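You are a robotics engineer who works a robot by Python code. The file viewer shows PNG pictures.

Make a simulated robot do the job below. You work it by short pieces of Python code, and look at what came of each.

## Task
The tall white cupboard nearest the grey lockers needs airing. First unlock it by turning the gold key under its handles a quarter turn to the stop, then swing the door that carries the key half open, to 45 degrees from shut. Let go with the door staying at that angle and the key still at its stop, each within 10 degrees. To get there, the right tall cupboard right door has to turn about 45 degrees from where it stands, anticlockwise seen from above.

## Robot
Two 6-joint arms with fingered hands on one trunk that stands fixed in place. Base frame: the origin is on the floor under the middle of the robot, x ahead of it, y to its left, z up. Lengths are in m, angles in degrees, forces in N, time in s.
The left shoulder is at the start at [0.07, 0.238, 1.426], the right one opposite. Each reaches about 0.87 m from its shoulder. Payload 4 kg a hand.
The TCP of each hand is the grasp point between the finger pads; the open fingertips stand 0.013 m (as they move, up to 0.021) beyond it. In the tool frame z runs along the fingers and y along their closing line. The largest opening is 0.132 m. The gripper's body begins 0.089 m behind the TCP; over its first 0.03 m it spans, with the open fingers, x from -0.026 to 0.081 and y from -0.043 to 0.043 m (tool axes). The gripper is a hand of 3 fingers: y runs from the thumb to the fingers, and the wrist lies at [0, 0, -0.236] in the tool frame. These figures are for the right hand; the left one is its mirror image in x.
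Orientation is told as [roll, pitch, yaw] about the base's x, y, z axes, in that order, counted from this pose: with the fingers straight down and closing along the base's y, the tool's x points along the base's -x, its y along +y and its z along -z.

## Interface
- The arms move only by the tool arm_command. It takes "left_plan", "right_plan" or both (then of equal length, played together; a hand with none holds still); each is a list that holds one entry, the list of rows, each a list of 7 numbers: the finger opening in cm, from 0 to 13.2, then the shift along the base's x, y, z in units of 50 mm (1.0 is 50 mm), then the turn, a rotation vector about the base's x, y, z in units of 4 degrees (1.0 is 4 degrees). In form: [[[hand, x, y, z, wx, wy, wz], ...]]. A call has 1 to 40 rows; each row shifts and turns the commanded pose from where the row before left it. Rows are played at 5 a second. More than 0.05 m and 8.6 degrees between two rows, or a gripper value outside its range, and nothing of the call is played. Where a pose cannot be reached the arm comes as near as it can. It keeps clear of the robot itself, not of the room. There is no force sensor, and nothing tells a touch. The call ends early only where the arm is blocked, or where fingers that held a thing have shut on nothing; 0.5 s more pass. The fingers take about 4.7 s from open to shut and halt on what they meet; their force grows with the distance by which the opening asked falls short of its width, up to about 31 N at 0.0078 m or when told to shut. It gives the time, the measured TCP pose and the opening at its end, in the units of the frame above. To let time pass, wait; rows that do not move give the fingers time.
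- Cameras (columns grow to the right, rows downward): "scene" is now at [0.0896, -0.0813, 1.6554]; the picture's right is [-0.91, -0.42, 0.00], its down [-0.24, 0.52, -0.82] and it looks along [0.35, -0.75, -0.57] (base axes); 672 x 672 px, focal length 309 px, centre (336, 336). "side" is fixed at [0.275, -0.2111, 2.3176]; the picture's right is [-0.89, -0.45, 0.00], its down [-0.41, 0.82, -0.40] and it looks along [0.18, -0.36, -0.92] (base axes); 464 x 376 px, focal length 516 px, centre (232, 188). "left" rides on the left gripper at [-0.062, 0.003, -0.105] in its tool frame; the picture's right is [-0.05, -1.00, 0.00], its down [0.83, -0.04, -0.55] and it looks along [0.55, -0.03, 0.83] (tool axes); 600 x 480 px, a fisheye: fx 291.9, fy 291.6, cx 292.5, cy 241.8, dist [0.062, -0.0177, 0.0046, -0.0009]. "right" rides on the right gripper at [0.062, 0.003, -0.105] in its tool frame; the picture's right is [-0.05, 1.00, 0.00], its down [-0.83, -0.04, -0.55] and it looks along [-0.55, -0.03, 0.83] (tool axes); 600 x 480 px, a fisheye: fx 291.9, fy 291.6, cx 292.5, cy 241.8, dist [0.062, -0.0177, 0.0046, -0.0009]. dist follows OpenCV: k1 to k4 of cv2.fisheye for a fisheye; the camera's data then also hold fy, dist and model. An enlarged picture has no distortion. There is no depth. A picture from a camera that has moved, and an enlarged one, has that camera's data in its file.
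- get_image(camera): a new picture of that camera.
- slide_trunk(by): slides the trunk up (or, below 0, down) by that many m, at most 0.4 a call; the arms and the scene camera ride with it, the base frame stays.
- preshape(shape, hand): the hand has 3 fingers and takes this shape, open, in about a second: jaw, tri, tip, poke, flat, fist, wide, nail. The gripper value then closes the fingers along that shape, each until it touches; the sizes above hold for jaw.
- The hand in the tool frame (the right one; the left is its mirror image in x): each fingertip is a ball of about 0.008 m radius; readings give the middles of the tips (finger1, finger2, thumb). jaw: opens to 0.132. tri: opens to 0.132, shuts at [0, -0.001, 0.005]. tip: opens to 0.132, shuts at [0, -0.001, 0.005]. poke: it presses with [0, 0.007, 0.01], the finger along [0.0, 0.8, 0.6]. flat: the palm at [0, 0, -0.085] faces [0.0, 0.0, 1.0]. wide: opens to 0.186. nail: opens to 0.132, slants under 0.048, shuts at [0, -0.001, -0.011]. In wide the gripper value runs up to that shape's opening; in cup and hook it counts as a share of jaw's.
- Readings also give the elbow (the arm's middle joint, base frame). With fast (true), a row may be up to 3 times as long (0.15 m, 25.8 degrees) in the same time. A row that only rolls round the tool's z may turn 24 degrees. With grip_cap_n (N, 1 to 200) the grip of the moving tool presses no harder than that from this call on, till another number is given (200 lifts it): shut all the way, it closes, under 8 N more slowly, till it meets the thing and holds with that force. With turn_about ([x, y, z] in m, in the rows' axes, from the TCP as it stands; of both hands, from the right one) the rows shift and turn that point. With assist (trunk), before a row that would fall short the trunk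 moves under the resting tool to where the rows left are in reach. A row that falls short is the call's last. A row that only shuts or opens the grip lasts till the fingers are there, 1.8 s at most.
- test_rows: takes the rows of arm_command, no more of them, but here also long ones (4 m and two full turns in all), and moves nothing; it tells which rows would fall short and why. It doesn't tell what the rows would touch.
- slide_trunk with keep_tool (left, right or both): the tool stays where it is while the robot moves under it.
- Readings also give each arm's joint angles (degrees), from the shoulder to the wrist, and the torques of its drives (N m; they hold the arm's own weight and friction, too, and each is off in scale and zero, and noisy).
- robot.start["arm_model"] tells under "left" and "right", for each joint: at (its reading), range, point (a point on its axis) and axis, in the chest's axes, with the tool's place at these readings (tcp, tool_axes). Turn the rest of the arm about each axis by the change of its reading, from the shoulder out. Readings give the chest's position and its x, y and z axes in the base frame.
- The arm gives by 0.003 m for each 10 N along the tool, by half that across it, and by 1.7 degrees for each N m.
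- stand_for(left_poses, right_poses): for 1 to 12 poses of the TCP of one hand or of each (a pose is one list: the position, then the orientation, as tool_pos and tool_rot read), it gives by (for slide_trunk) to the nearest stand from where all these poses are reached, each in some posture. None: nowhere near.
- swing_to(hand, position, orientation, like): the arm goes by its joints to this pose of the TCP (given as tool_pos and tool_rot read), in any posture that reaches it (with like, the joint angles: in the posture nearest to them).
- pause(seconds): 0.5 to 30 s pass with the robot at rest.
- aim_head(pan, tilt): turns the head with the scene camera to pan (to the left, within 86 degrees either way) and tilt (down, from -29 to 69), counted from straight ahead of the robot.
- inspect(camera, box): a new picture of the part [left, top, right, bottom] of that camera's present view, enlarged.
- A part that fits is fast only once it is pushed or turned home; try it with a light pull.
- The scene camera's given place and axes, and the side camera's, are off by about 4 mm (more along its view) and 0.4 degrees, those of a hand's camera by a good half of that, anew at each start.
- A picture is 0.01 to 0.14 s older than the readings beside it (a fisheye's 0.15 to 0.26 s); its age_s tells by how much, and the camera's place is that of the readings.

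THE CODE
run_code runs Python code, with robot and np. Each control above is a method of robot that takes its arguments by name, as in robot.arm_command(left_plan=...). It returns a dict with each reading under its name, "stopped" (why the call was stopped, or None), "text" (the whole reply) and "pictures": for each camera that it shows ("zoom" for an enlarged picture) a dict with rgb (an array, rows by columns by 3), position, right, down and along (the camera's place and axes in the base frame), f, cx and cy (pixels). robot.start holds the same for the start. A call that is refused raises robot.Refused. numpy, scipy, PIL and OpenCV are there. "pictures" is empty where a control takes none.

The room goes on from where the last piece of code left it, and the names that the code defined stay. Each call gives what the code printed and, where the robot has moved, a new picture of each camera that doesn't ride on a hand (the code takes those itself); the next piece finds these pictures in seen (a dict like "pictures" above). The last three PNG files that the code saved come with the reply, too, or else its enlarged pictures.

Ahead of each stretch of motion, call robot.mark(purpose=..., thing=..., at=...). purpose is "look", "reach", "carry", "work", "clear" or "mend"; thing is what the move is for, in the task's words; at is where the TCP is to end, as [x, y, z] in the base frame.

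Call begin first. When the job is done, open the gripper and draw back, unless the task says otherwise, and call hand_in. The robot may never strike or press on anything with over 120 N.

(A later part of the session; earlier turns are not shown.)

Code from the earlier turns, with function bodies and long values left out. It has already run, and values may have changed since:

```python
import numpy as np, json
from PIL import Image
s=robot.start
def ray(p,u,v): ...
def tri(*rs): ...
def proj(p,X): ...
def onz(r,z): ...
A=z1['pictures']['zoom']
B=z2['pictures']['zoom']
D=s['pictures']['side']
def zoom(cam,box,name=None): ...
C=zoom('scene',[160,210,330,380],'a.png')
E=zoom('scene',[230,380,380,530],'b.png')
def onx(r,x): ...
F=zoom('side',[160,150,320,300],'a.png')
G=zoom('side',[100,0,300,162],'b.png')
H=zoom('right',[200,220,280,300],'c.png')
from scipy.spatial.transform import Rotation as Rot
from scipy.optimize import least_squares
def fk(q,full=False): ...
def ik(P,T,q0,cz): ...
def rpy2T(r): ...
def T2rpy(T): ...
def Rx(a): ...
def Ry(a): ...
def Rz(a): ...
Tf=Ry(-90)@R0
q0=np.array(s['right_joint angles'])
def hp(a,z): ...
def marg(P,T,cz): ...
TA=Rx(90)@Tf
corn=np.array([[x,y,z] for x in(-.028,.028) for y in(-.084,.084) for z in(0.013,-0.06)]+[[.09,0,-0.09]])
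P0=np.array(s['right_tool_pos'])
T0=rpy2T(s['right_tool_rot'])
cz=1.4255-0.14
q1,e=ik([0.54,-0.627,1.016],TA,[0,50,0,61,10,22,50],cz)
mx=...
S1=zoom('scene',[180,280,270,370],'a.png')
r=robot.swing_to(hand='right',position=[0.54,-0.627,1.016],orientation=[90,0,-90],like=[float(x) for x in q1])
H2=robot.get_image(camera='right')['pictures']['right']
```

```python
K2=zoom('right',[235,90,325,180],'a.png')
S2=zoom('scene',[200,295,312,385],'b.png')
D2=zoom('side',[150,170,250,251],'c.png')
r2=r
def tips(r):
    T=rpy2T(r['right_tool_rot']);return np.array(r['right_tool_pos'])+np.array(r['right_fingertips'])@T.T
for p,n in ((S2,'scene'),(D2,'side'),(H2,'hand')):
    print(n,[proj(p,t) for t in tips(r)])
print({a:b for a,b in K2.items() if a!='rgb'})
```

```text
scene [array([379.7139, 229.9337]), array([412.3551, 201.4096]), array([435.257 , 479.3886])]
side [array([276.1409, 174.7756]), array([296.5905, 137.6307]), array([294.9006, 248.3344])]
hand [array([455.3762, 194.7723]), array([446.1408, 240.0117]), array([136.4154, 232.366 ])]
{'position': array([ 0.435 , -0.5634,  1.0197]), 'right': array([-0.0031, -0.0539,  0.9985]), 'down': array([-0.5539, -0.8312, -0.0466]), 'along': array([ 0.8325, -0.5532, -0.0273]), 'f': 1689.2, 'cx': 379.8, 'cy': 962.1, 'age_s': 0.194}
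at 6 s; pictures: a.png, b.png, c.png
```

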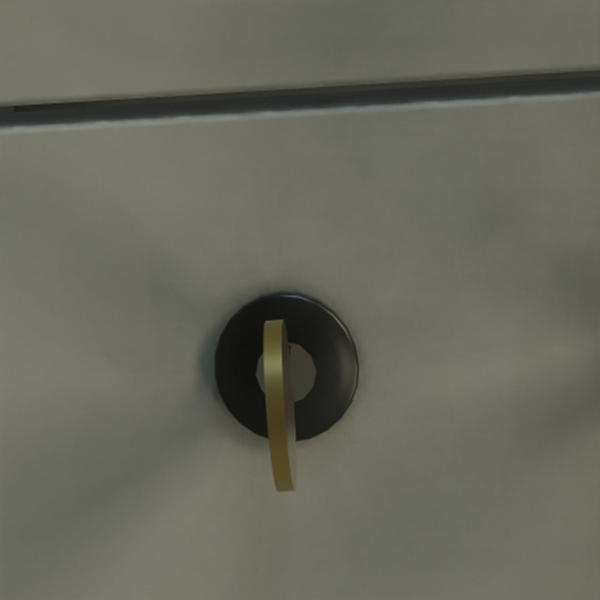

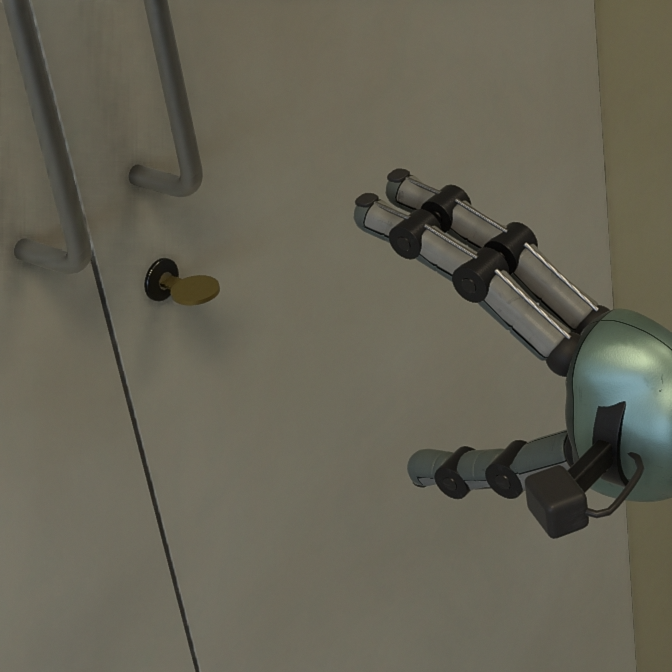

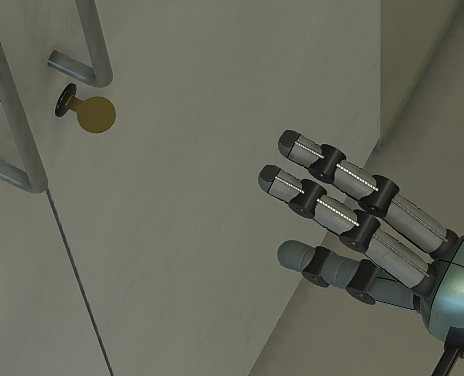

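```python
def corr(p,x):
    Rm=np.array([p['right'],p['down'],p['along']]).T
    R2=Rm@Rot.from_rotvec(x[3:6]).as_matrix()
    q=dict(p);q['position']=np.array(p['position'])+Rm@x[:3];q['right'],q['down'],q['along']=R2.T
    return q
t2=tips(r2)
obs=[('scene',A,'bow',(382,408)),('side',B,'bow',(263,213)),('hand',H,'bow',(262,263)),('hand',K2,'bow',(280,405)),('scene',S2,'bow',(195,290)),('scene',S1,'bow',(393,393)),
('scene',A,'lock',(339,392)),('side',B,'lock',(228,196)),('hand',H,'lock',(272,312)),('hand',K2,'lock',(287,368)),('scene',S2,'lock',(162,279)),
('scene',S2,t2[0],(372,214)),('scene',S2,t2[1],(403,188)),('scene',S2,t2[2],(425,467)),
('side',D2,t2[0],(274,181)),('side',D2,t2[1],(294,145)),('side',D2,t2[2],(293,255)),
('hand',H2,t2[0],(459,188)),('hand',H2,t2[1],(449,232)),('hand',H2,t2[2],(137,224))]
def ba(obs,init):
    names=list(init);cams=['scene','side','hand']
    def f(x):
        res=[]
        for i,c in enumerate(cams):
            k=0.6 if c=='hand' else 1
            res+=list(x[6*i:6*i+3]/(k*np.array([.003,.003,.005])))+list(x[6*i+3:6*i+6]/np.radians(k*.3))
        for c,p,n,uv in obs:
            i=cams.index(c);pc=corr(p,x[6*i:6*i+6])
            X=x[18+3*names.index(n):][:3] if isinstance(n,str) else n
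            dist=np.linalg.norm(X-pc['position'])
            sg=np.hypot(1.0,p['f']*np.hypot(0.0012,(0.0005 if isinstance(n,str) else 0.0012)/dist))
            res+=list((proj(pc,X)-uv)/sg)
        return np.array(res)
    o=least_squares(f,np.r_[np.zeros(18),np.concatenate([init[n] for n in names])],x_scale=0.001)
    cov=np.linalg.inv(o.jac.T@o.jac);sd=np.sqrt(np.diag(cov))
    for j,n in enumerate(names): print(n,o.x[18+3*j:][:3],sd[18+3*j:][:3])
    print(o.fun.round(1))
    return {c:o.x[6*i:6*i+6] for i,c in enumerate(cams)},{n:o.x[18+3*j:][:3] for j,n in enumerate(names)}
cal,pt=ba(obs,{'bow':[.672,-.627,1.016],'lock':[.693,-.627,1.016]})
print(cal)
T1=zoom('right',[105,190,175,260],'a.png');T2=zoom('right',[415,160,515,260],'b.png')
print(proj(T1,t2[2]),proj(corr(T1,cal['hand']),t2[2]),[ (proj(T2,t),proj(corr(T2,cal['hand']),t)) for t in t2[:2]])
```

```text
bow [ 0.6778 -0.6334  1.0019] [0.0015 0.0009 0.0009]
lock [ 0.6985 -0.6336  1.0021] [0.0016 0.0009 0.0009]
[ 0.4  0.7 -0.1 -0.7  0.5 -0.5  0.1 -0.2  0.1  0.4  0.2 -0.1 -0.5  1.7
  0.6 -0.3  0.4 -0.1  0.3 -0.1  0.1  0.2  0.2 -0.3 -0.   0.2 -0.4 -0.1
 -0.4 -0.2  0.3  0.   0.1  0.2  0.1  0.1  0.   0.1 -0.5  0.1 -0.   0.7
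  0.5  0.1  0.7 -0.1 -0.1 -0.   0.  -0.3 -0.1 -0.2 -0.3 -0.3 -0.   0.5
 -0.5  0.5]
{'scene': array([ 0.0012,  0.0022, -0.0004, -0.0038,  0.0028, -0.0027]), 'side': array([ 0.0002, -0.0006,  0.0004,  0.0021,  0.0008, -0.0004]), 'hand': array([-0.0008,  0.0031,  0.0018, -0.0011,  0.0011, -0.0002])}
[293.8553 359.6355] [287.7313 308.9975] [(array([209.936 , 248.6764]), array([227.9347, 212.0961])), (array([154.8382, 454.8101]), array([169.9425, 424.6117]))]
at 6 s; pictures: a.png, b.png
```

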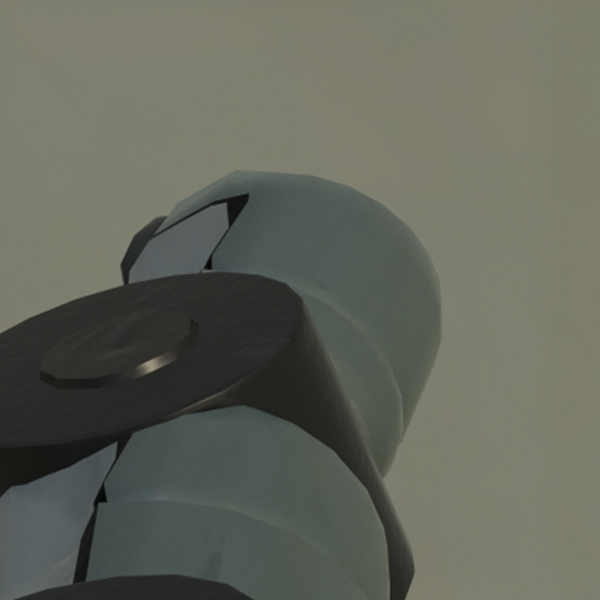

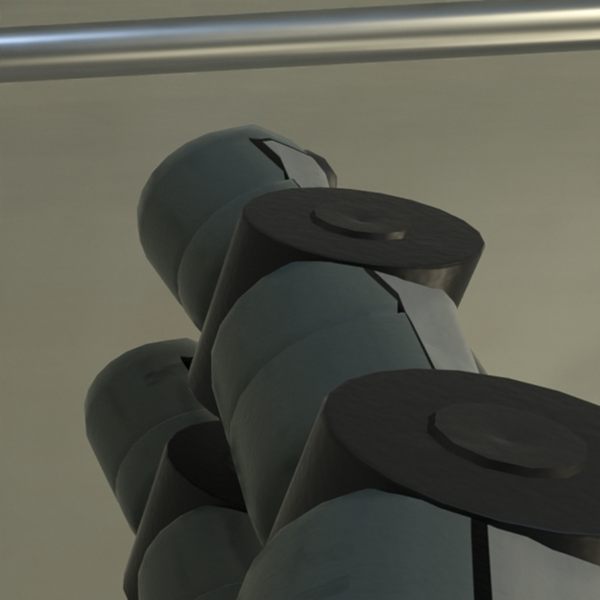

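```python
def pose(r): return np.array(r['right_tool_pos']),rpy2T(r['right_tool_rot'])
def rows_from(P0,T0,path):
    rows=[]
    for g,P,T in path:
        rows.append([float(g),*map(float,(P-P0)/0.05),*map(float,Rot.from_matrix(T@T0.T).as_rotvec(degrees=True)/4)])
        P0,T0=P,T
    return rows
def sm(u): return u*u*(3-2*u)
def line(r,P1,T1,n,g):
    P0,T0=pose(r);rv=Rot.from_matrix(T1@T0.T).as_rotvec()
    return rows_from(P0,T0,[(g,P0+(np.array(P1)-P0)*sm(k/n),Rot.from_rotvec(rv*sm(k/n)).as_matrix()@T0) for k in range(1,n+1)])
def show(r):
    print('stopped',r['stopped'])
    for k in ('time_s','right_tool_pos','right_tool_rot','right_grip_width','right_fingertips','right_joint angles','right_joint torques','chest position'): print(' ',k,r[k])
rows=line(r,[0.643,-0.6334,1.002],TA,17,3.2)
t=robot.test_rows(right_plan=[rows+[[3.2,0.7,0,0,0,0,0],[3.2,0,0,0,96/4,0,0]]]);print(t['text'])
if 'fall short' not in t['text']:
    r=robot.arm_command(right_plan=[rows]);show(r)
    H3=robot.get_image(camera='right')['pictures']['right'];Image.fromarray(H3['rgb']).save('a.png')
    K3=zoom('right',[215,130,365,280],'b.png')
    S3=zoom('scene',[200,295,290,385],'c.png')
    r3=r
```

```text
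every row is in reach
right fingertips at the last pose, as now bent (base frame): [[0.683, -0.708, 1.006], [0.683, -0.706, 0.982], [0.681, -0.559, 1.009]]
stopped None
  time_s 10.0
  right_tool_pos [0.641, -0.6322, 1.003]
  right_tool_rot [89.7, 0.0, -89.9]
  right_grip_width 0.0315
  right_fingertips [[0.0123, 0.0241, 0.0048], [-0.0117, 0.0231, 0.0049], [-0.0002, -0.0253, 0.0039]]
  right_joint angles [10.7, 49.4, 0.0, 56.5, -18.1, 27.7, 65.0]
  right_joint torques [8.69, 12.3, 0.18, 5.04, 0.32, 0.36, 0.01]
  chest position [0.0031, -0.0001, 1.2855]
at 10 s; pictures: scene, side, a.png, b.png, c.png
```

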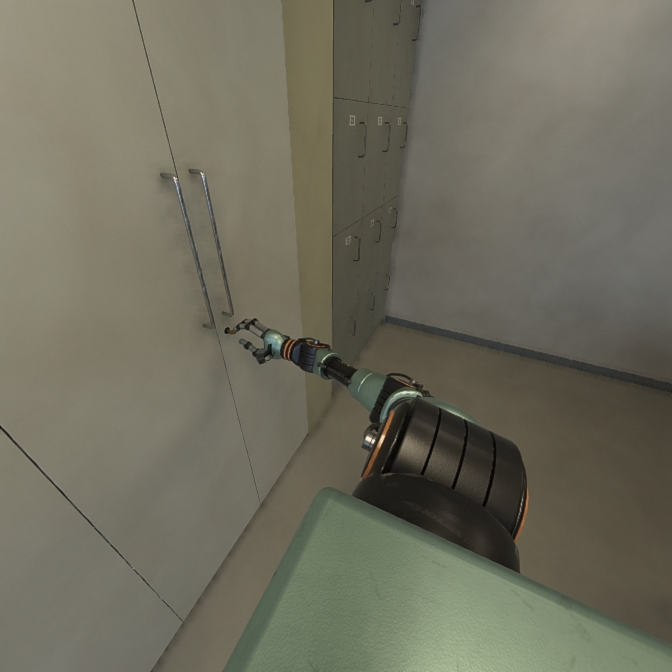

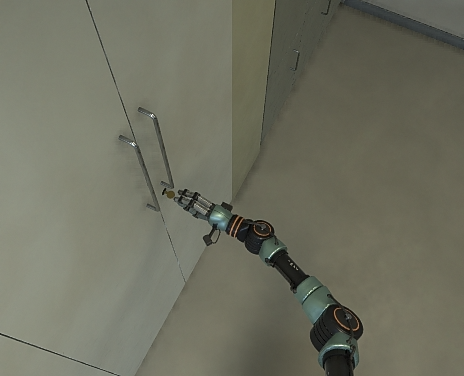

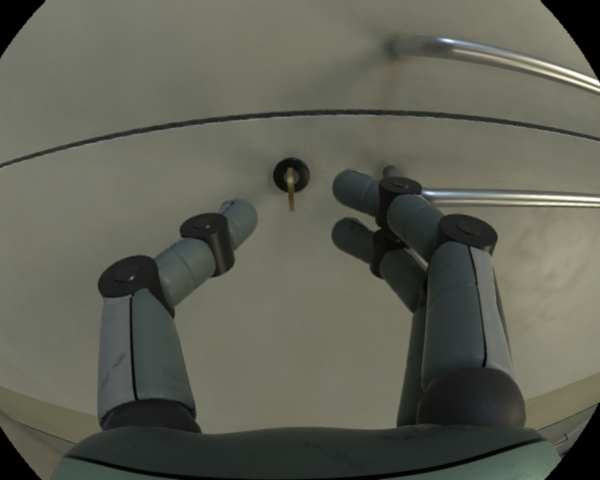

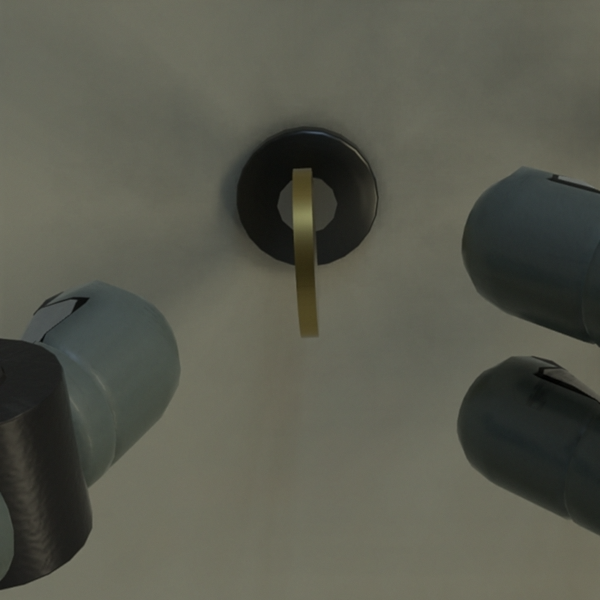

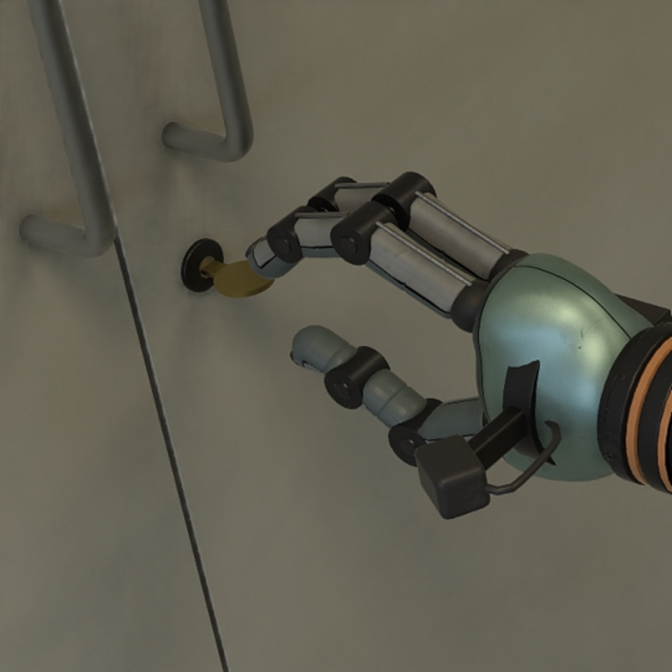

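```python
t3=tips(r3)
obs+= [('hand',K3,'bow',(307,252)),('hand',K3,'lock',(307,198)),('hand',K3,t3[0],(533,243)),('hand',K3,t3[1],(520,424)),('hand',K3,t3[2],(111,352)),
('scene',S3,'lock',(202,265)),('scene',S3,t3[2],(313,345)),
('scene',A,'root',(309,269)),('side',B,'root',(213,149)),('hand',H,'root',(238,432)),('scene',S3,'root',(172,135)),
('scene',A,'rootL',(168,385)),('side',B,'rootL',(137,269)),('scene',S3,'rootL',(30,229))]
cal,pt=ba(obs,{'bow':[.672,-.627,1.016],'lock':[.693,-.627,1.016],'root':[.7,-.63,1.06],'rootL':[.7,-.56,1.06]})
print(cal)
P,T=pose(r3)
for uv in ((400,186),(467,231)):
    o,d=ray(corr(H3,cal['hand']),*uv);o=T.T@(o-P);d=T.T@d
    print('knuckle',o+d*(0.023-o[0])/d[0])
Sc=lambda p:corr(p,cal['scene']);Dc=lambda p:corr(p,cal['side']);Hc=lambda p:corr(p,cal['hand'])
xd=pt['root'][0]
print('gap',onx(ray(Sc(E),153,622),xd),onx(ray(Sc(E),2,20),xd),onx(ray(Sc(C),103,2),xd),onx(ray(Dc(F),95,333),xd))
print('hinge edge',onx(ray(Sc(E),355,301),xd),onx(ray(Sc(C),540,130),xd),onx(ray(Dc(G),306,100),xd),onx(ray(Dc(F),212,128),xd))
print(tri(ray(Sc(E),355,301),ray(Dc(F),212,128)),tri(ray(Sc(E),153,622),ray(Dc(F),95,333)))
```

```text
bow [ 0.6773 -0.6336  1.0015] [0.0013 0.0008 0.0006]
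lock [ 0.6981 -0.6338  1.0015] [0.0013 0.0008 0.0006]
root [ 0.6994 -0.6348  1.0603] [0.0021 0.0015 0.0021]
rootL [ 0.7001 -0.562   1.0598] [0.0025 0.0021 0.0026]
[ 0.3  0.7 -0.1 -0.7  0.7 -0.8  0.1 -0.2  0.2  0.4  0.2  0.  -0.4  1.5
  0.6 -0.3  0.2 -0.3  0.2 -0.1  0.2  0.4  0.2 -0.6 -0.5  1.4 -0.4 -0.2
 -0.3 -0.2  0.2  0.   0.2  0.3  0.1 -0.2 -0.7  1.4 -0.4  0.1 -0.2  0.5
  0.3 -0.1  0.3 -0.2 -0.2  0.  -0.1 -0.3 -0.3 -0.1 -0.1 -0.   0.1  0.8
 -0.5  0.7  0.5 -1.3  0.7 -1.2  0.8 -0.8 -0.   0.1 -1.5  1.  -0.1 -0.1
  1.1  1.   0.3 -0.1  0.1 -0.4  0.2 -0.2 -0.4  0.   0.3 -0.1  0.1 -0.1
 -0.4  0.1]
{'scene': array([ 0.0009,  0.0022, -0.0004, -0.0036,  0.0036, -0.0044]), 'side': array([ 0.0002, -0.0006,  0.0009,  0.0021,  0.0011,  0.0001]), 'hand': array([-0.0008,  0.0028,  0.0019, -0.001 ,  0.0006, -0.0008])}
knuckle [ 0.023   0.0342 -0.0211]
knuckle [ 0.023   0.0433 -0.0489]
gap [ 0.6994 -0.5919  0.0644] [ 0.6994 -0.5982  0.9533] [ 0.6994 -0.6     1.4863] [ 0.6994 -0.5974  0.06  ]
hinge edge [ 0.6994 -1.042   0.056 ] [ 0.6994 -1.0536  1.2799] [ 0.6994 -1.05    1.1747] [ 0.6994 -1.0532  0.0207]
(array([ 0.6909, -1.0322,  0.0746]), [0.0019419612623243355, 0.0019419612623245166]) (array([ 0.7016, -0.5965,  0.0554]), [0.002158543054203159, 0.0021585430542033694])
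at 10 s; pictures: none, as the robot has not moved
```

```python
goal=np.array([0.6727,-0.6336,1.002])
rows=line(r,goal+np.array([-0.001,0.0006,0.0004]),TA,5,1.4)
r=robot.arm_command(right_plan=[rows]);show(r)
P,T=pose(r);d=goal-P
if np.abs(d).max()<0.001: d*=0
assert np.abs(d).max()<0.004
r=robot.arm_command(right_plan=[[[0,*map(float,d/0.05),0,0,0],[0,0,0,0,0,0,0]]],grip_cap_n=18);show(r)
K4=zoom('right',[215,140,365,290],'a.png')
S4=zoom('scene',[200,295,290,385],'b.png')
r4=r
```

```text
stopped None
  time_s 11.6
  right_tool_pos [0.6728, -0.6347, 1.0018]
  right_tool_rot [89.7, -0.1, -89.9]
  right_grip_width 0.0147
  right_fingertips [[0.0121, 0.0155, 0.0048], [-0.0124, 0.0151, 0.0055], [-0.0002, -0.0158, 0.0037]]
  right_joint angles [21.4, 45.1, 0.0, 46.5, -29.9, 31.6, 69.0]
  right_joint torques [10.03, 11.22, 0.22, 5.81, 0.38, 0.31, -0.05]
  chest position [0.0032, -0.0001, 1.2855]
stopped None
  time_s 12.5
  right_tool_pos [0.6725, -0.6348, 1.0014]
  right_tool_rot [89.6, 0.0, -89.9]
  right_grip_width 0.0
  right_fingertips [[0.0116, 0.0076, 0.0061], [-0.0113, 0.0074, 0.0063], [-0.0001, -0.0107, 0.0058]]
  right_joint angles [21.3, 45.1, 0.0, 46.6, -29.8, 31.5, 69.0]
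  right_joint torques [10.47, 11.62, 0.12, 5.8, 0.46, 0.27, 0.0]
  chest position [0.0032, -0.0003, 1.2855]
at 12 s; pictures: scene, side, a.png, b.png
```

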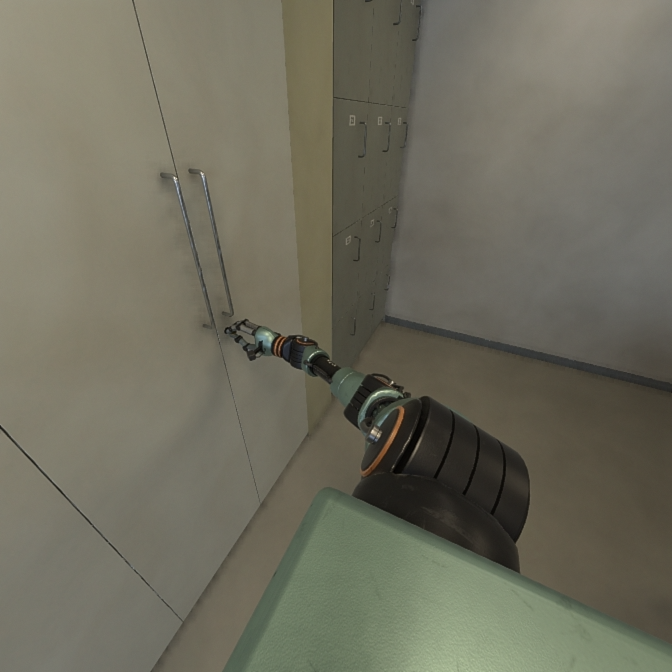

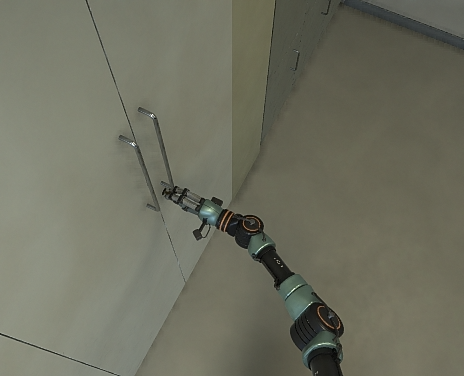

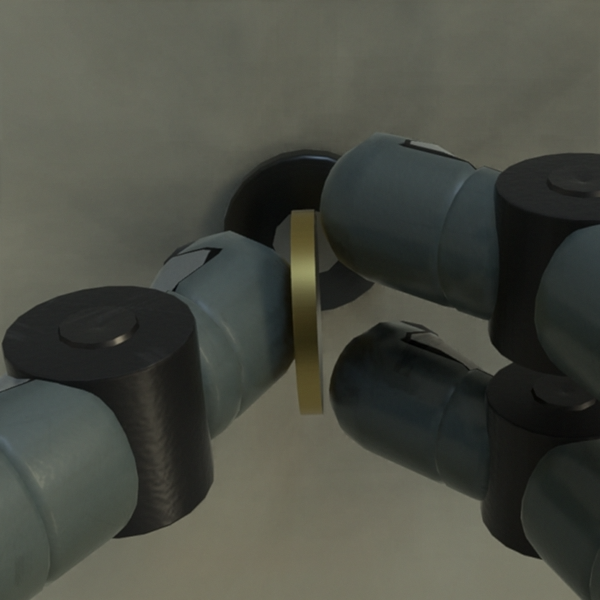

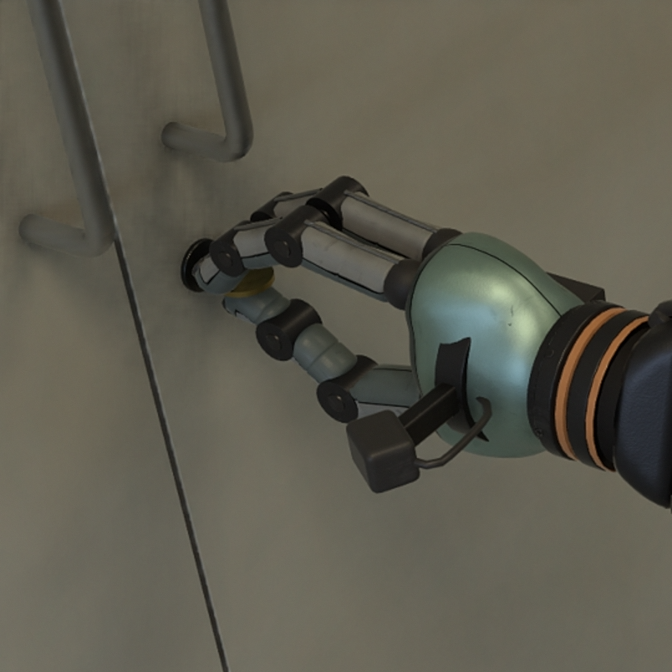

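```python
K4=zoom('right',[215,140,365,290],'c.png')
robot.mark(purpose='work',thing='gold key',at=[0.6725,-0.6348,1.0014])
r=robot.arm_command(right_plan=[[[0,0,0,0,1,0,0]]*3],turn_about=[0,0,-0.001]);show(r)
K5=zoom('right',[215,140,365,290],'a.png')
S5=zoom('scene',[200,295,290,385],'b.png')
```

```text
stopped None
  time_s 13.4
  right_tool_pos [0.6728, -0.6346, 1.0021]
  right_tool_rot [89.9, 11.7, -90.7]
  right_grip_width 0.0
  right_fingertips [[0.0121, 0.0046, 0.0043], [-0.0126, 0.0075, 0.0045], [-0.0003, -0.0083, 0.0029]]
  right_joint angles [20.7, 45.0, 0.0, 47.3, -28.5, 30.5, 79.7]
  right_joint torques [11.47, 10.86, 0.17, 6.14, 0.53, 0.85, -0.02]
  chest position [0.0026, -0.0004, 1.2848]
at 13 s; pictures: scene, side, c.png, a.png, b.png
```

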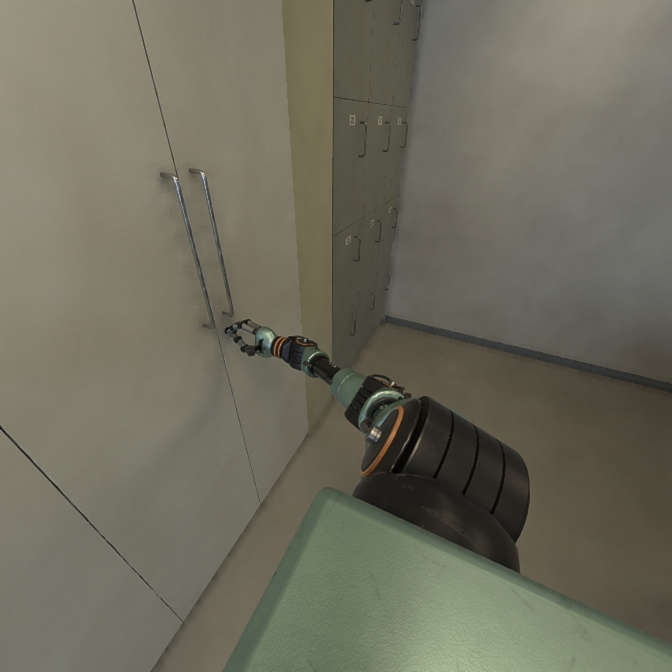

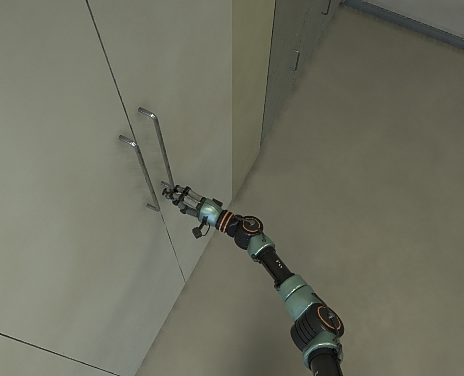

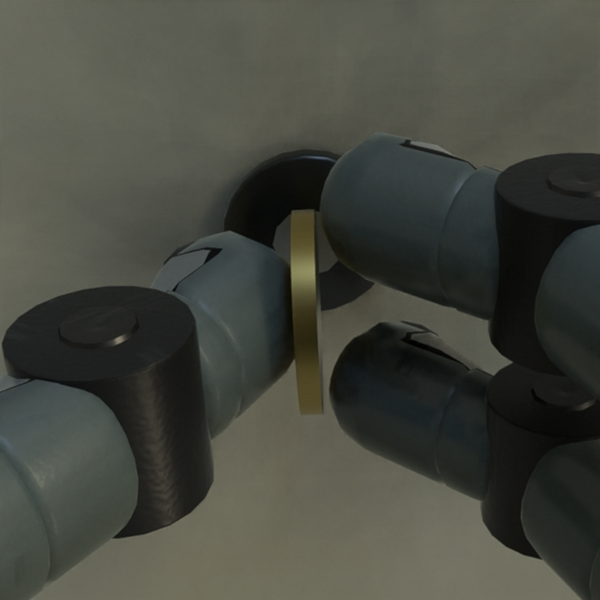

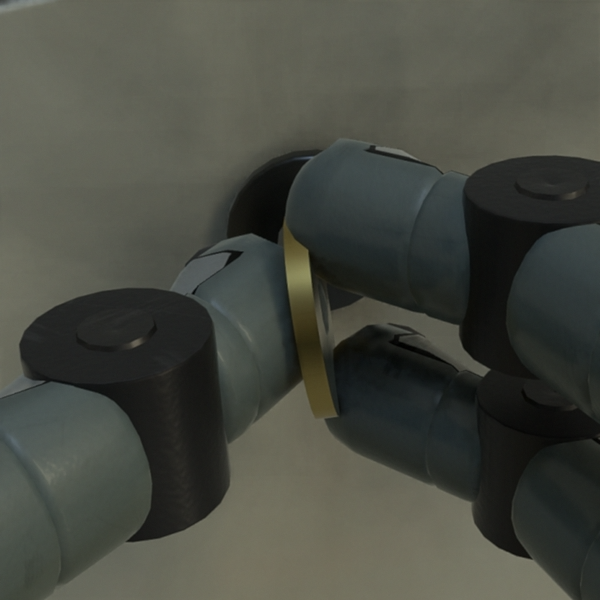

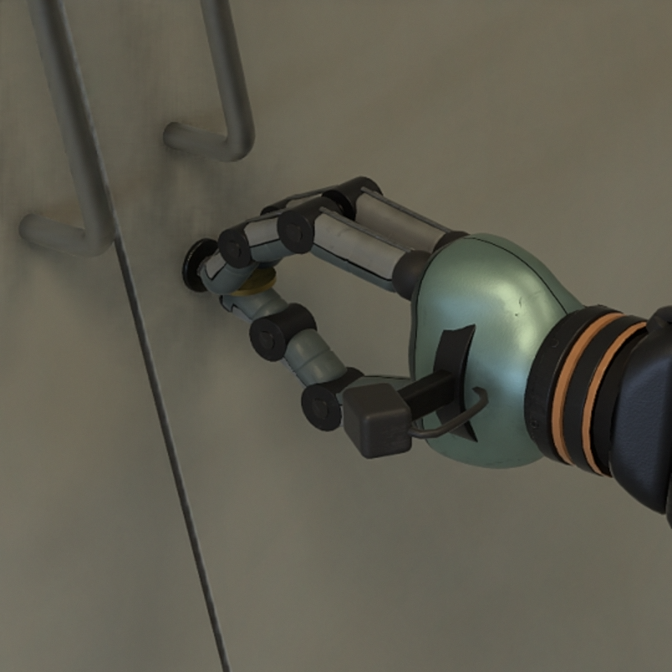

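```python
def lag(r):
    f=np.array(r['right_fingertips']);return np.degrees(np.arctan2(f[1,1]-f[0,1],f[0,0]-f[1,0]))
def roll(r):
    T=pose(r)[1];return np.degrees(np.arctan2(T[2,0],T[1,0]))
print(roll(r),lag(r))
r=robot.arm_command(right_plan=[[[0,0,0,0,1,0,0]]*3],turn_about=[0,0,-0.001]);show(r)
print(roll(r),lag(r))
K6=zoom('right',[215,140,365,290],'a.png')
S6=zoom('scene',[200,295,290,385],'b.png')
```

```text
11.700849163648385 6.696377616199688
stopped None
  time_s 14.3
  right_tool_pos [0.673, -0.6349, 1.0021]
  right_tool_rot [90.0, 23.5, -90.2]
  right_grip_width 0.0
  right_fingertips [[0.0121, 0.0046, 0.0043], [-0.0126, 0.0075, 0.0045], [-0.0003, -0.0083, 0.0029]]
  right_joint angles [21.3, 44.9, 0.0, 46.4, -29.1, 31.4, 91.8]
  right_joint torques [12.15, 11.33, 0.21, 6.02, 0.74, 0.67, 0.01]
  chest position [0.0024, -0.0001, 1.2847]
23.5001276458253 6.696377616199688
at 14 s; pictures: scene, side, a.png, b.png
```

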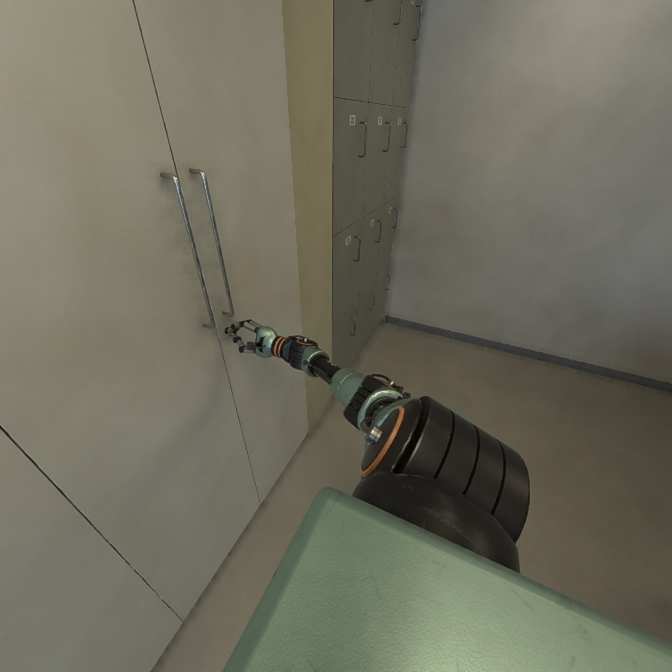

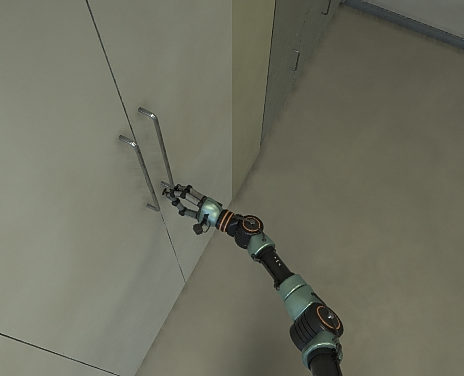

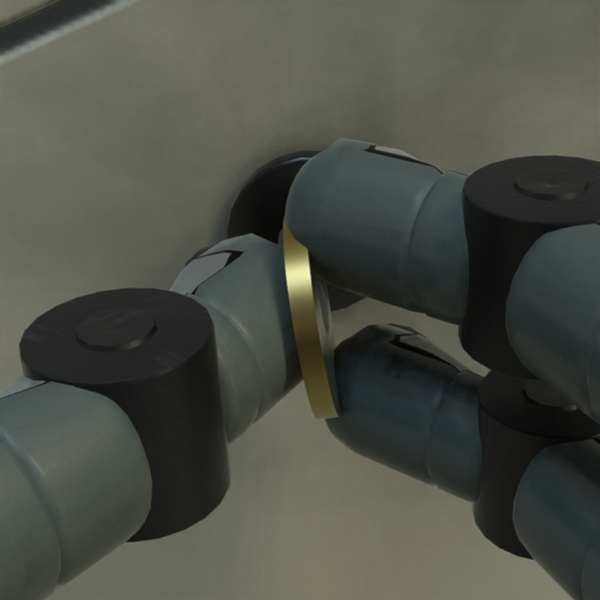

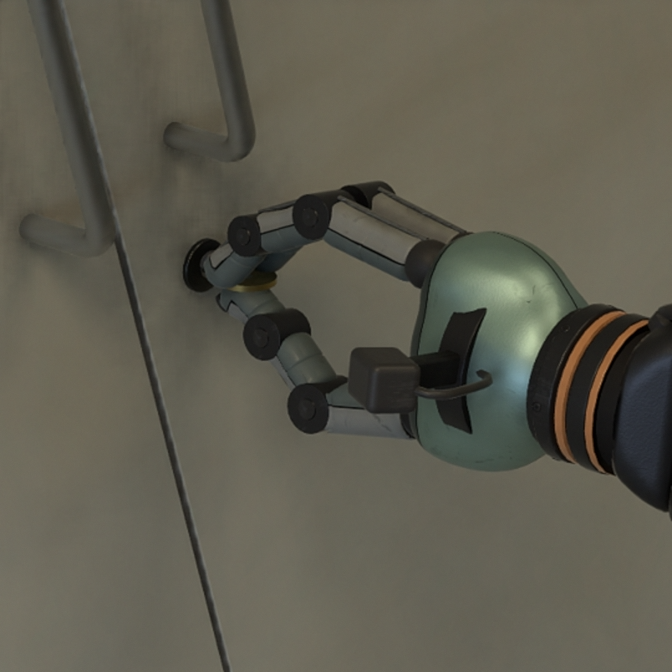

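```python
steps=[4,7,8,8,8,8,8,8,7,5,3,2]
rows=[[0,0,0,0,a/4,0,0] for a in steps]
ta=[float(x) for x in pose(r)[1]@np.array([0,-0.0007,0])]
t=robot.test_rows(right_plan=[rows]);print(t['text'])
if 'fall short' not in t['text']:
    r=robot.arm_command(right_plan=[rows],turn_about=ta);show(r)
    print(roll(r),lag(r))
    K7=zoom('right',[215,140,365,290],'a.png')
    S7=zoom('scene',[200,285,290,375],'b.png')
    H7=robot.get_image(camera='right')['pictures']['right'];Image.fromarray(H7['rgb']).save('c.png')
```

```text
every row is in reach
right fingertips at the last pose, as now bent (base frame): [[0.677, -0.64, 1.012], [0.678, -0.638, 0.988], [0.676, -0.626, 1.003]]
stopped None
  time_s 16.9
  right_tool_pos [0.674, -0.6341, 1.0004]
  right_tool_rot [-86.8, 80.2, 93.1]
  right_grip_width 0.0003
  right_fingertips [[0.0121, 0.0046, 0.0043], [-0.012, 0.008, 0.0056], [-0.0003, -0.0083, 0.0029]]
  right_joint angles [21.1, 45.1, 0.0, 46.8, -30.0, 31.1, 169.1]
  right_joint torques [11.07, 10.72, 0.19, 6.07, 0.61, 0.95, 0.0]
  chest position [0.0025, -0.0005, 1.2848]
99.78593683578437 8.030226023860973
at 17 s; pictures: scene, side, a.png, b.png, c.png
```

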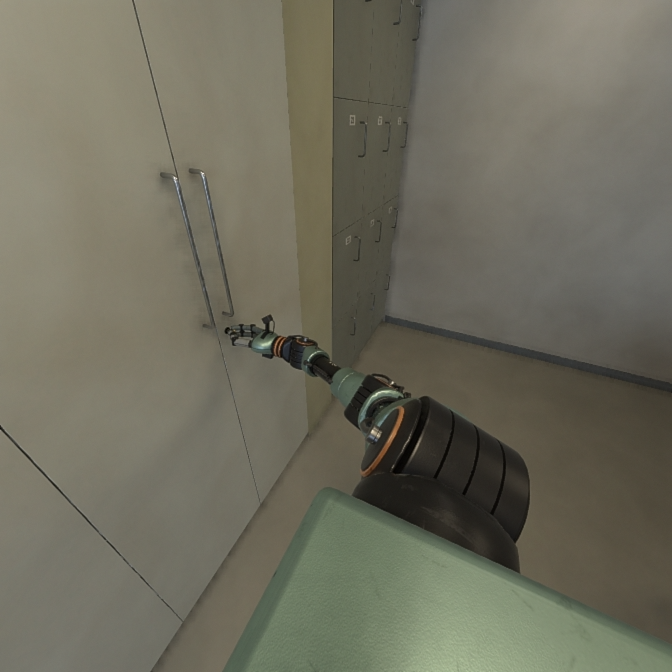

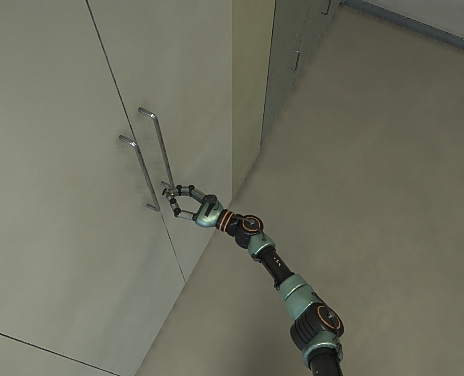

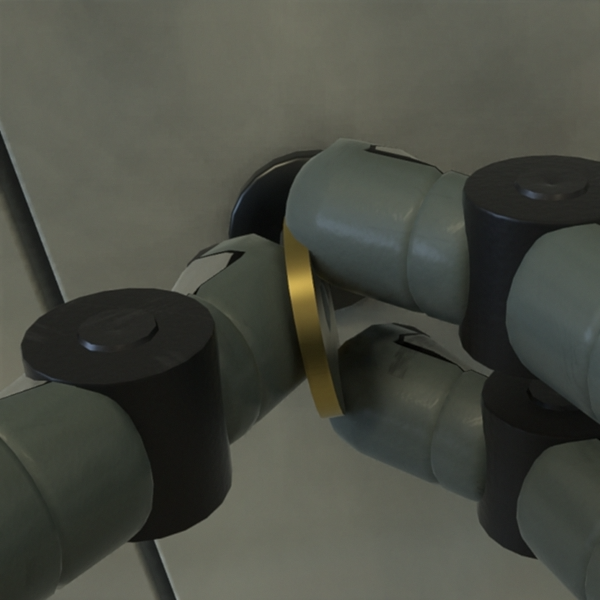

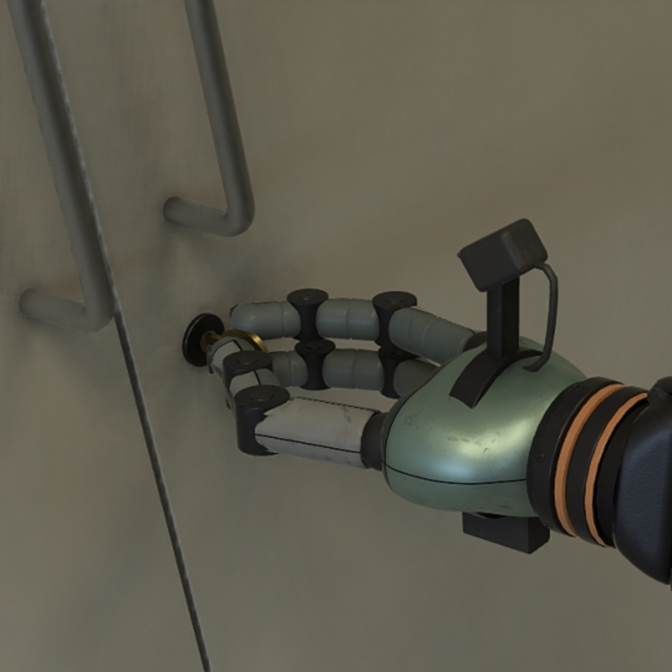

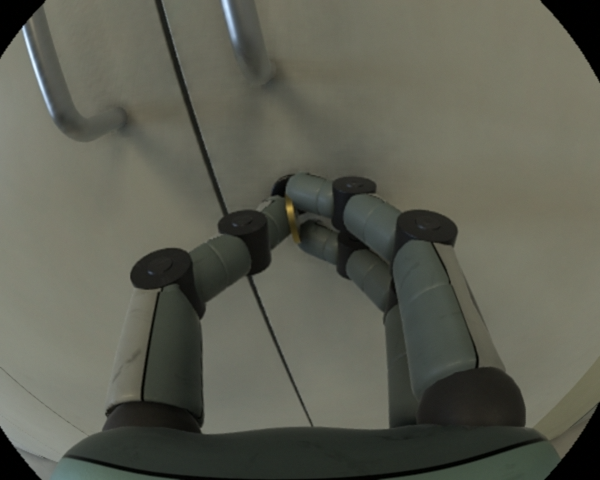

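```python
TH=Rx(180)@Tf
robot.mark(purpose='clear',thing='gold key',at=[0.63,-0.635,1.008])
P0,T0=pose(r)
rv=Rot.from_matrix(TH@T0.T).as_rotvec()
path=[]
for dx,u in [(0,0),(0.0005,0),(0.003,0),(0.010,0.05),(0.020,0.3),(0.031,0.6),(0.040,0.9),(0.044,1)]:
    path.append((3.2,P0+np.array([-dx,-0.001*u,0.008*u]),Rot.from_rotvec(rv*u).as_matrix()@T0))
rows=rows_from(P0,T0,path)
r=robot.arm_command(right_plan=[rows]);show(r);r8=r
H8=robot.get_image(camera='right')['pictures']['right'];Image.fromarray(H8['rgb']).save('c.png')
K8=zoom('right',[215,120,365,270],'a.png')
S8=zoom('scene',[200,285,290,375],'b.png')
for hx in (0.70,0.72):
  hinge=np.array([hx,-1.048,0])
  def hp(a,z): return hinge+Rz(a)@(np.array([0.667,-0.635,z])-hinge)
  for dz,yaws in ((0.24,(0,4,8,10,10,8,6)),(0.26,(0,1,2,3,3,3,3)),(0.28,(0,0,0,0,0,0,0))):
    print(hx,dz);z=1.12;cz=z+dz;qq=np.array(r['right_joint angles'])
    for a,y in zip((0,7,15,22,30,38,45),yaws):
        T=Rz(y)@TH;P=hp(a,z)+0.004*T[:,2]
        qq,e=ik(P,T,qq,cz);print('     ',a,qq.round(0),round(e,3),np.array(marg(P,T,cz)))
        qq[1]=min(qq[1],75)
    for d in ([-0.04,0,0],[-0.11,0.03,-0.05]):
        qq,e=ik(P+d,T,qq,cz);print('      back',qq.round(0),round(e,3),np.array(marg(P+d,T,cz)))
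```

```text
stopped None
  time_s 19.8
  right_tool_pos [0.6301, -0.6342, 1.0074]
  right_tool_rot [-154.0, 89.7, 26.2]
  right_grip_width 0.033
  right_fingertips [[0.0116, 0.0244, 0.0059], [-0.0122, 0.0239, 0.0056], [0.0004, -0.0249, 0.004]]
  right_joint angles [6.4, 51.8, 0.0, 60.0, -10.5, 26.7, 151.2]
  right_joint torques [8.68, 12.33, 0.06, 4.22, 0.4, 0.53, -0.08]
  chest position [0.0028, -0.0021, 1.2854]
0.7 0.24
      0 [ 18.  49.   0.  55. -32.  26. 167.] 0.0 [0.127 0.048]
      7 [  6.  57.   0.  61. -14.  30. 159.] 0.0 [0.092 0.061]
      15 [ -9.  66.   0.  62.   7.  39. 149.] 0.0 [0.062 0.064]
      22 [-22.  73.   0.  61.  24.  48. 143.] 0.0 [0.043 0.06 ]
      30 [-37.  80.   0.  57.  40.  59. 137.] 0.0 [0.03  0.052]
      38 [-44.  81.   0.  51.  46.  67. 138.] 0.0 [0.027 0.038]
      45 [-33.  75.   0.  39.  32.  71. 147.] 0.0 [0.035 0.019]
      back [-52.  79.   0.  41.  50.  77. 141.] 0.0 [0.028 0.023]
      back [-58.  72.   0.  46.  51.  83. 133.] 0.0 [0.044 0.029]
0.7 0.26
      0 [ 20.  47.   0.  51. -31.  29. 163.] 0.0 [0.138 0.04 ]
      7 [  5.  55.   0.  61. -10.  27. 154.] 0.0 [0.101 0.061]
      15 [-12.  65.   0.  67.  19.  32. 138.] 0.0 [0.066 0.075]
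      22 [-27.  73.   0.  67.  39.  41. 129.] 0.0 [0.044 0.076]
      30 [-45.  82.   0.  64.  57.  55. 124.] 0.0 [0.029 0.068]
      38 [-48.  80.   0.  55.  54.  63. 131.] 0.0 [0.029 0.048]
      45 [-33.  73.   0.  41.  33.  67. 144.] 0.0 [0.041 0.022]
      back [-49.  76.   0.  43.  48.  74. 139.] 0.0 [0.034 0.026]
      back [-54.  69.   0.  46.  48.  79. 132.] 0.0 [0.054 0.03 ]
0.7 0.28
      0 [ 21.  45.   0.  46. -30.  32. 159.] 0.0 [0.15  0.031]
      7 [  6.  52.   0.  58. -11.  28. 151.] 0.0 [0.113 0.055]
      15 [-10.  61.   0.  65.  17.  31. 136.] 0.0 [0.078 0.071]
      22 [-24.  69.   0.  67.  38.  38. 126.] 0.0 [0.054 0.076]
      30 [-38.  75.   0.  64.  51.  50. 123.] 0.0 [0.039 0.069]
      38 [-42.  75.   0.  56.  49.  58. 129.] 0.0 [0.038 0.05 ]
      45 [-32.  70.   0.  42.  34.  64. 141.] 0.0 [0.048 0.024]
      back [-46.  73.   0.  45.  47.  70. 136.] 0.0 [0.041 0.028]
      back [-50.  65.   0.  46.  46.  76. 131.] 0.0 [0.064 0.03 ]
0.72 0.24
      0 [ 18.  49.   0.  55. -32.  26. 167.] 0.0 [0.127 0.048]
      7 [  6.  57.   0.  60. -14.  31. 160.] 0.0 [0.093 0.059]
      15 [ -7.  66.   0.  61.   4.  40. 151.] 0.0 [0.064 0.06 ]
      22 [-18.  71.   0.  58.  18.  49. 146.] 0.0 [0.047 0.054]
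      30 [-28.  76.   0.  53.  28.  59. 144.] 0.0 [0.037 0.042]
      38 [-29.  75.   0.  44.  28.  66. 147.] 0.0 [0.037 0.026]
      45 [-11.  69.   0.  25.   9.  75. 156.] 0.0 [0.047 0.005]
      back [-30.  72.   0.  30.  27.  77. 151.] 0.0 [0.039 0.01 ]
      back [-46.  69.   0.  37.  40.  83. 140.] 0.0 [0.052 0.017]
0.72 0.26
      0 [ 20.  47.   0.  51. -31.  29. 163.] 0.0 [0.138 0.04 ]
      7 [  5.  55.   0.  60. -11.  28. 154.] 0.0 [0.102 0.059]
      15 [-10.  64.   0.  65.  16.  32. 140.] 0.0 [0.068 0.071]
      22 [-24.  72.   0.  64.  33.  41. 133.] 0.0 [0.047 0.069]
      30 [-37.  77.   0.  60.  46.  53. 131.] 0.0 [0.035 0.059]
      38 [-35.  75.   0.  50.  38.  60. 139.] 0.0 [0.038 0.037]
      45 [-16.  68.   0.  29.  14.  70. 152.] 0.0 [0.052 0.008]
      back [-32.  71.   0.  34.  30.  73. 147.] 0.0 [0.044 0.013]
      back [-44.  66.   0.  38.  38.  79. 138.] 0.0 [0.061 0.018]
0.72 0.28
      0 [ 21.  45.   0.  46. -30.  32. 159.] 0.0 [0.15  0.031]
      7 [  7.  52.   0.  58. -11.  29. 152.] 0.0 [0.114 0.053]
      15 [ -9.  61.   0.  64.  14.  31. 138.] 0.0 [0.079 0.067]
      22 [-21.  68.   0.  65.  33.  38. 130.] 0.0 [0.058 0.069]
      30 [-32.  73.   0.  61.  43.  49. 129.] 0.0 [0.045 0.06 ]
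      38 [-32.  72.   0.  50.  37.  57. 136.] 0.0 [0.046 0.038]
      45 [-17.  67.   0.  31.  17.  67. 148.] 0.0 [0.058 0.011]
      back [-32.  69.   0.  36.  31.  70. 144.] 0.0 [0.051 0.015]
      back [-41.  63.   0.  38.  37.  76. 136.] 0.0 [0.071 0.018]
at 20 s; pictures: scene, side, c.png, a.png, b.png
```

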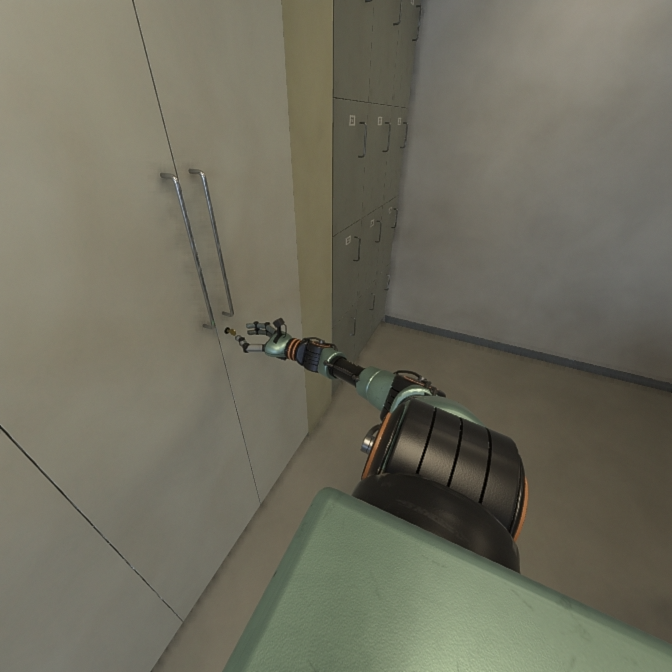

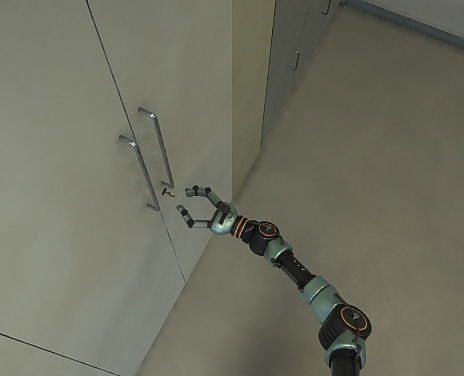

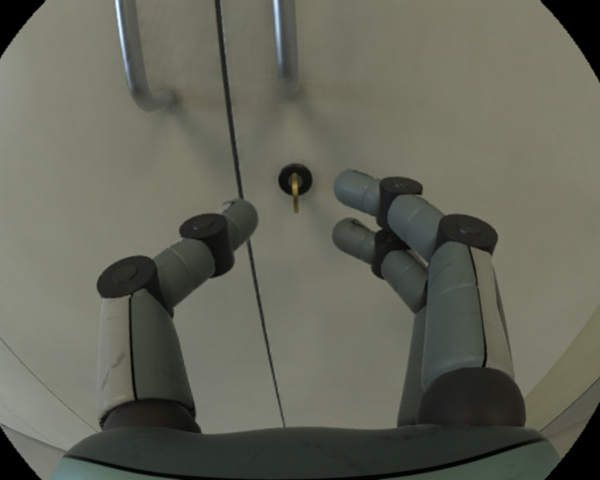

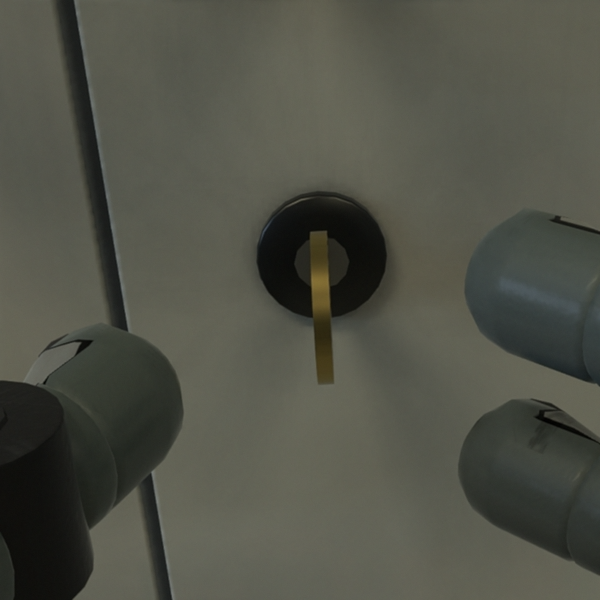

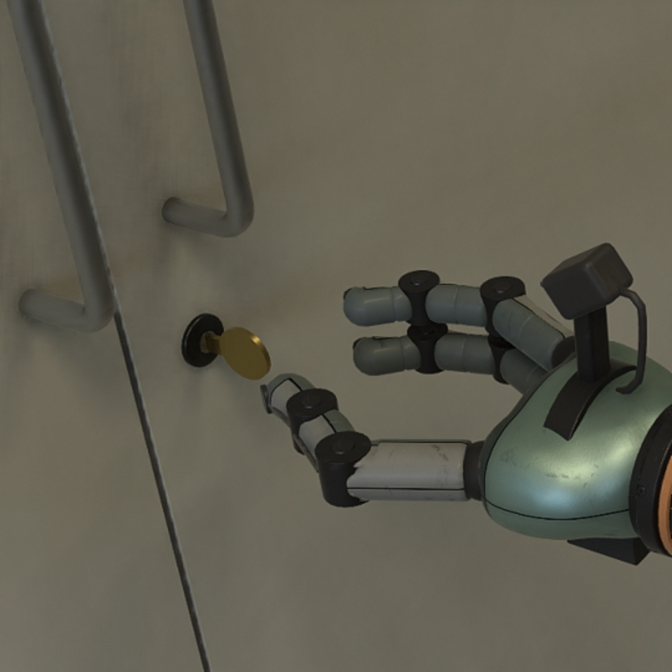

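```python
def tri2(*rs):
    A_=np.zeros((2,2));b=np.zeros(2);L=[]
    for o,d in rs:
        d=d[:2]/np.linalg.norm(d[:2]);n=np.array([-d[1],d[0]]);A_+=np.outer(n,n);b+=n*(n@o[:2]);L.append((n,o[:2]))
    x=np.linalg.solve(A_,b);return x,[round(float(n@(x-o)),4) for n,o in L]
print('bar',tri2(ray(Sc(S8),219,100),ray(Hc(H8),285.5,30),ray(Dc(B),247,75)))
from scipy.ndimage import gaussian_filter
im=H2['rgb'].astype(float);c=gaussian_filter((im[...,0]+im[...,1])/2/im[...,2],1.0)
for u in (210,250,300,350,390):
    col=c[365:400,u-5:u+6].mean(1);g=np.gradient(col);k=g.argmax();w=np.clip(g[max(k-2,0):k+3],0,None)
    v=365+(w*np.arange(max(k-2,0),k+3)[:len(w)]).sum()/w.sum()+0.5
    rr=ray(Hc(H2),u+.5,v)
    print(u,round(v,1),onx(rr,0.699),tri2(rr,ray(Sc(S2),606,250),ray(Dc(D2),380,60)))
print(onx(ray(Sc(S2),606,250),0.699),onx(ray(Dc(D2),380,60),0.699))
Sn=robot.get_image(camera='scene')['pictures']['scene']
print('left door edge',onx(ray(Sc(Sn),2,429),0.699),onx(ray(Sc(Sn),181,617),0.699),onx(ray(Dc(D),60,355),0.699))
print('gap',tri2(ray(Sc(S8),140,420),ray(Hc(K8),94,170)))
```

```text
bar (array([ 0.6628, -0.6337]), [0.0011, -0.0001, -0.0011])
code18:9: RuntimeWarning: divide by zero encountered in divide
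  im=H2['rgb'].astype(float);c=gaussian_filter((im[...,0]+im[...,1])/2/im[...,2],1.0)
code18:9: RuntimeWarning: invalid value encountered in divide
  im=H2['rgb'].astype(float);c=gaussian_filter((im[...,0]+im[...,1])/2/im[...,2],1.0)
210 383.5 [ 0.699  -1.0484  0.8426] (array([ 0.6815, -1.0161]), [0.0002, -0.0001, -0.0001])
250 384.7 [ 0.699  -1.0486  0.9181] (array([ 0.6814, -1.0159]), [0.0002, -0.0001, -0.0001])
300 384.3 [ 0.699  -1.0497  1.0083] (array([ 0.6807, -1.015 ]), [0.0005, -0.0002, -0.0004])
350 381.2 [ 0.699  -1.0488  1.0983] (array([ 0.6813, -1.0158]), [0.0003, -0.0001, -0.0002])
390 376.8 [ 0.699  -1.0466  1.1723] (array([ 0.6825, -1.0173]), [-0.0003, 0.0001, 0.0002])
[ 0.699  -1.0435  0.7783] [ 0.699  -1.0505  0.2382]
left door edge [ 0.699  -0.1455  1.1094] [ 0.699  -0.1475  0.1047] [ 0.699  -0.1444  1.0306]
gap (array([ 0.7009, -0.5974]), [0.0, -0.0])
at 20 s; pictures: none, as the robot has not moved
```

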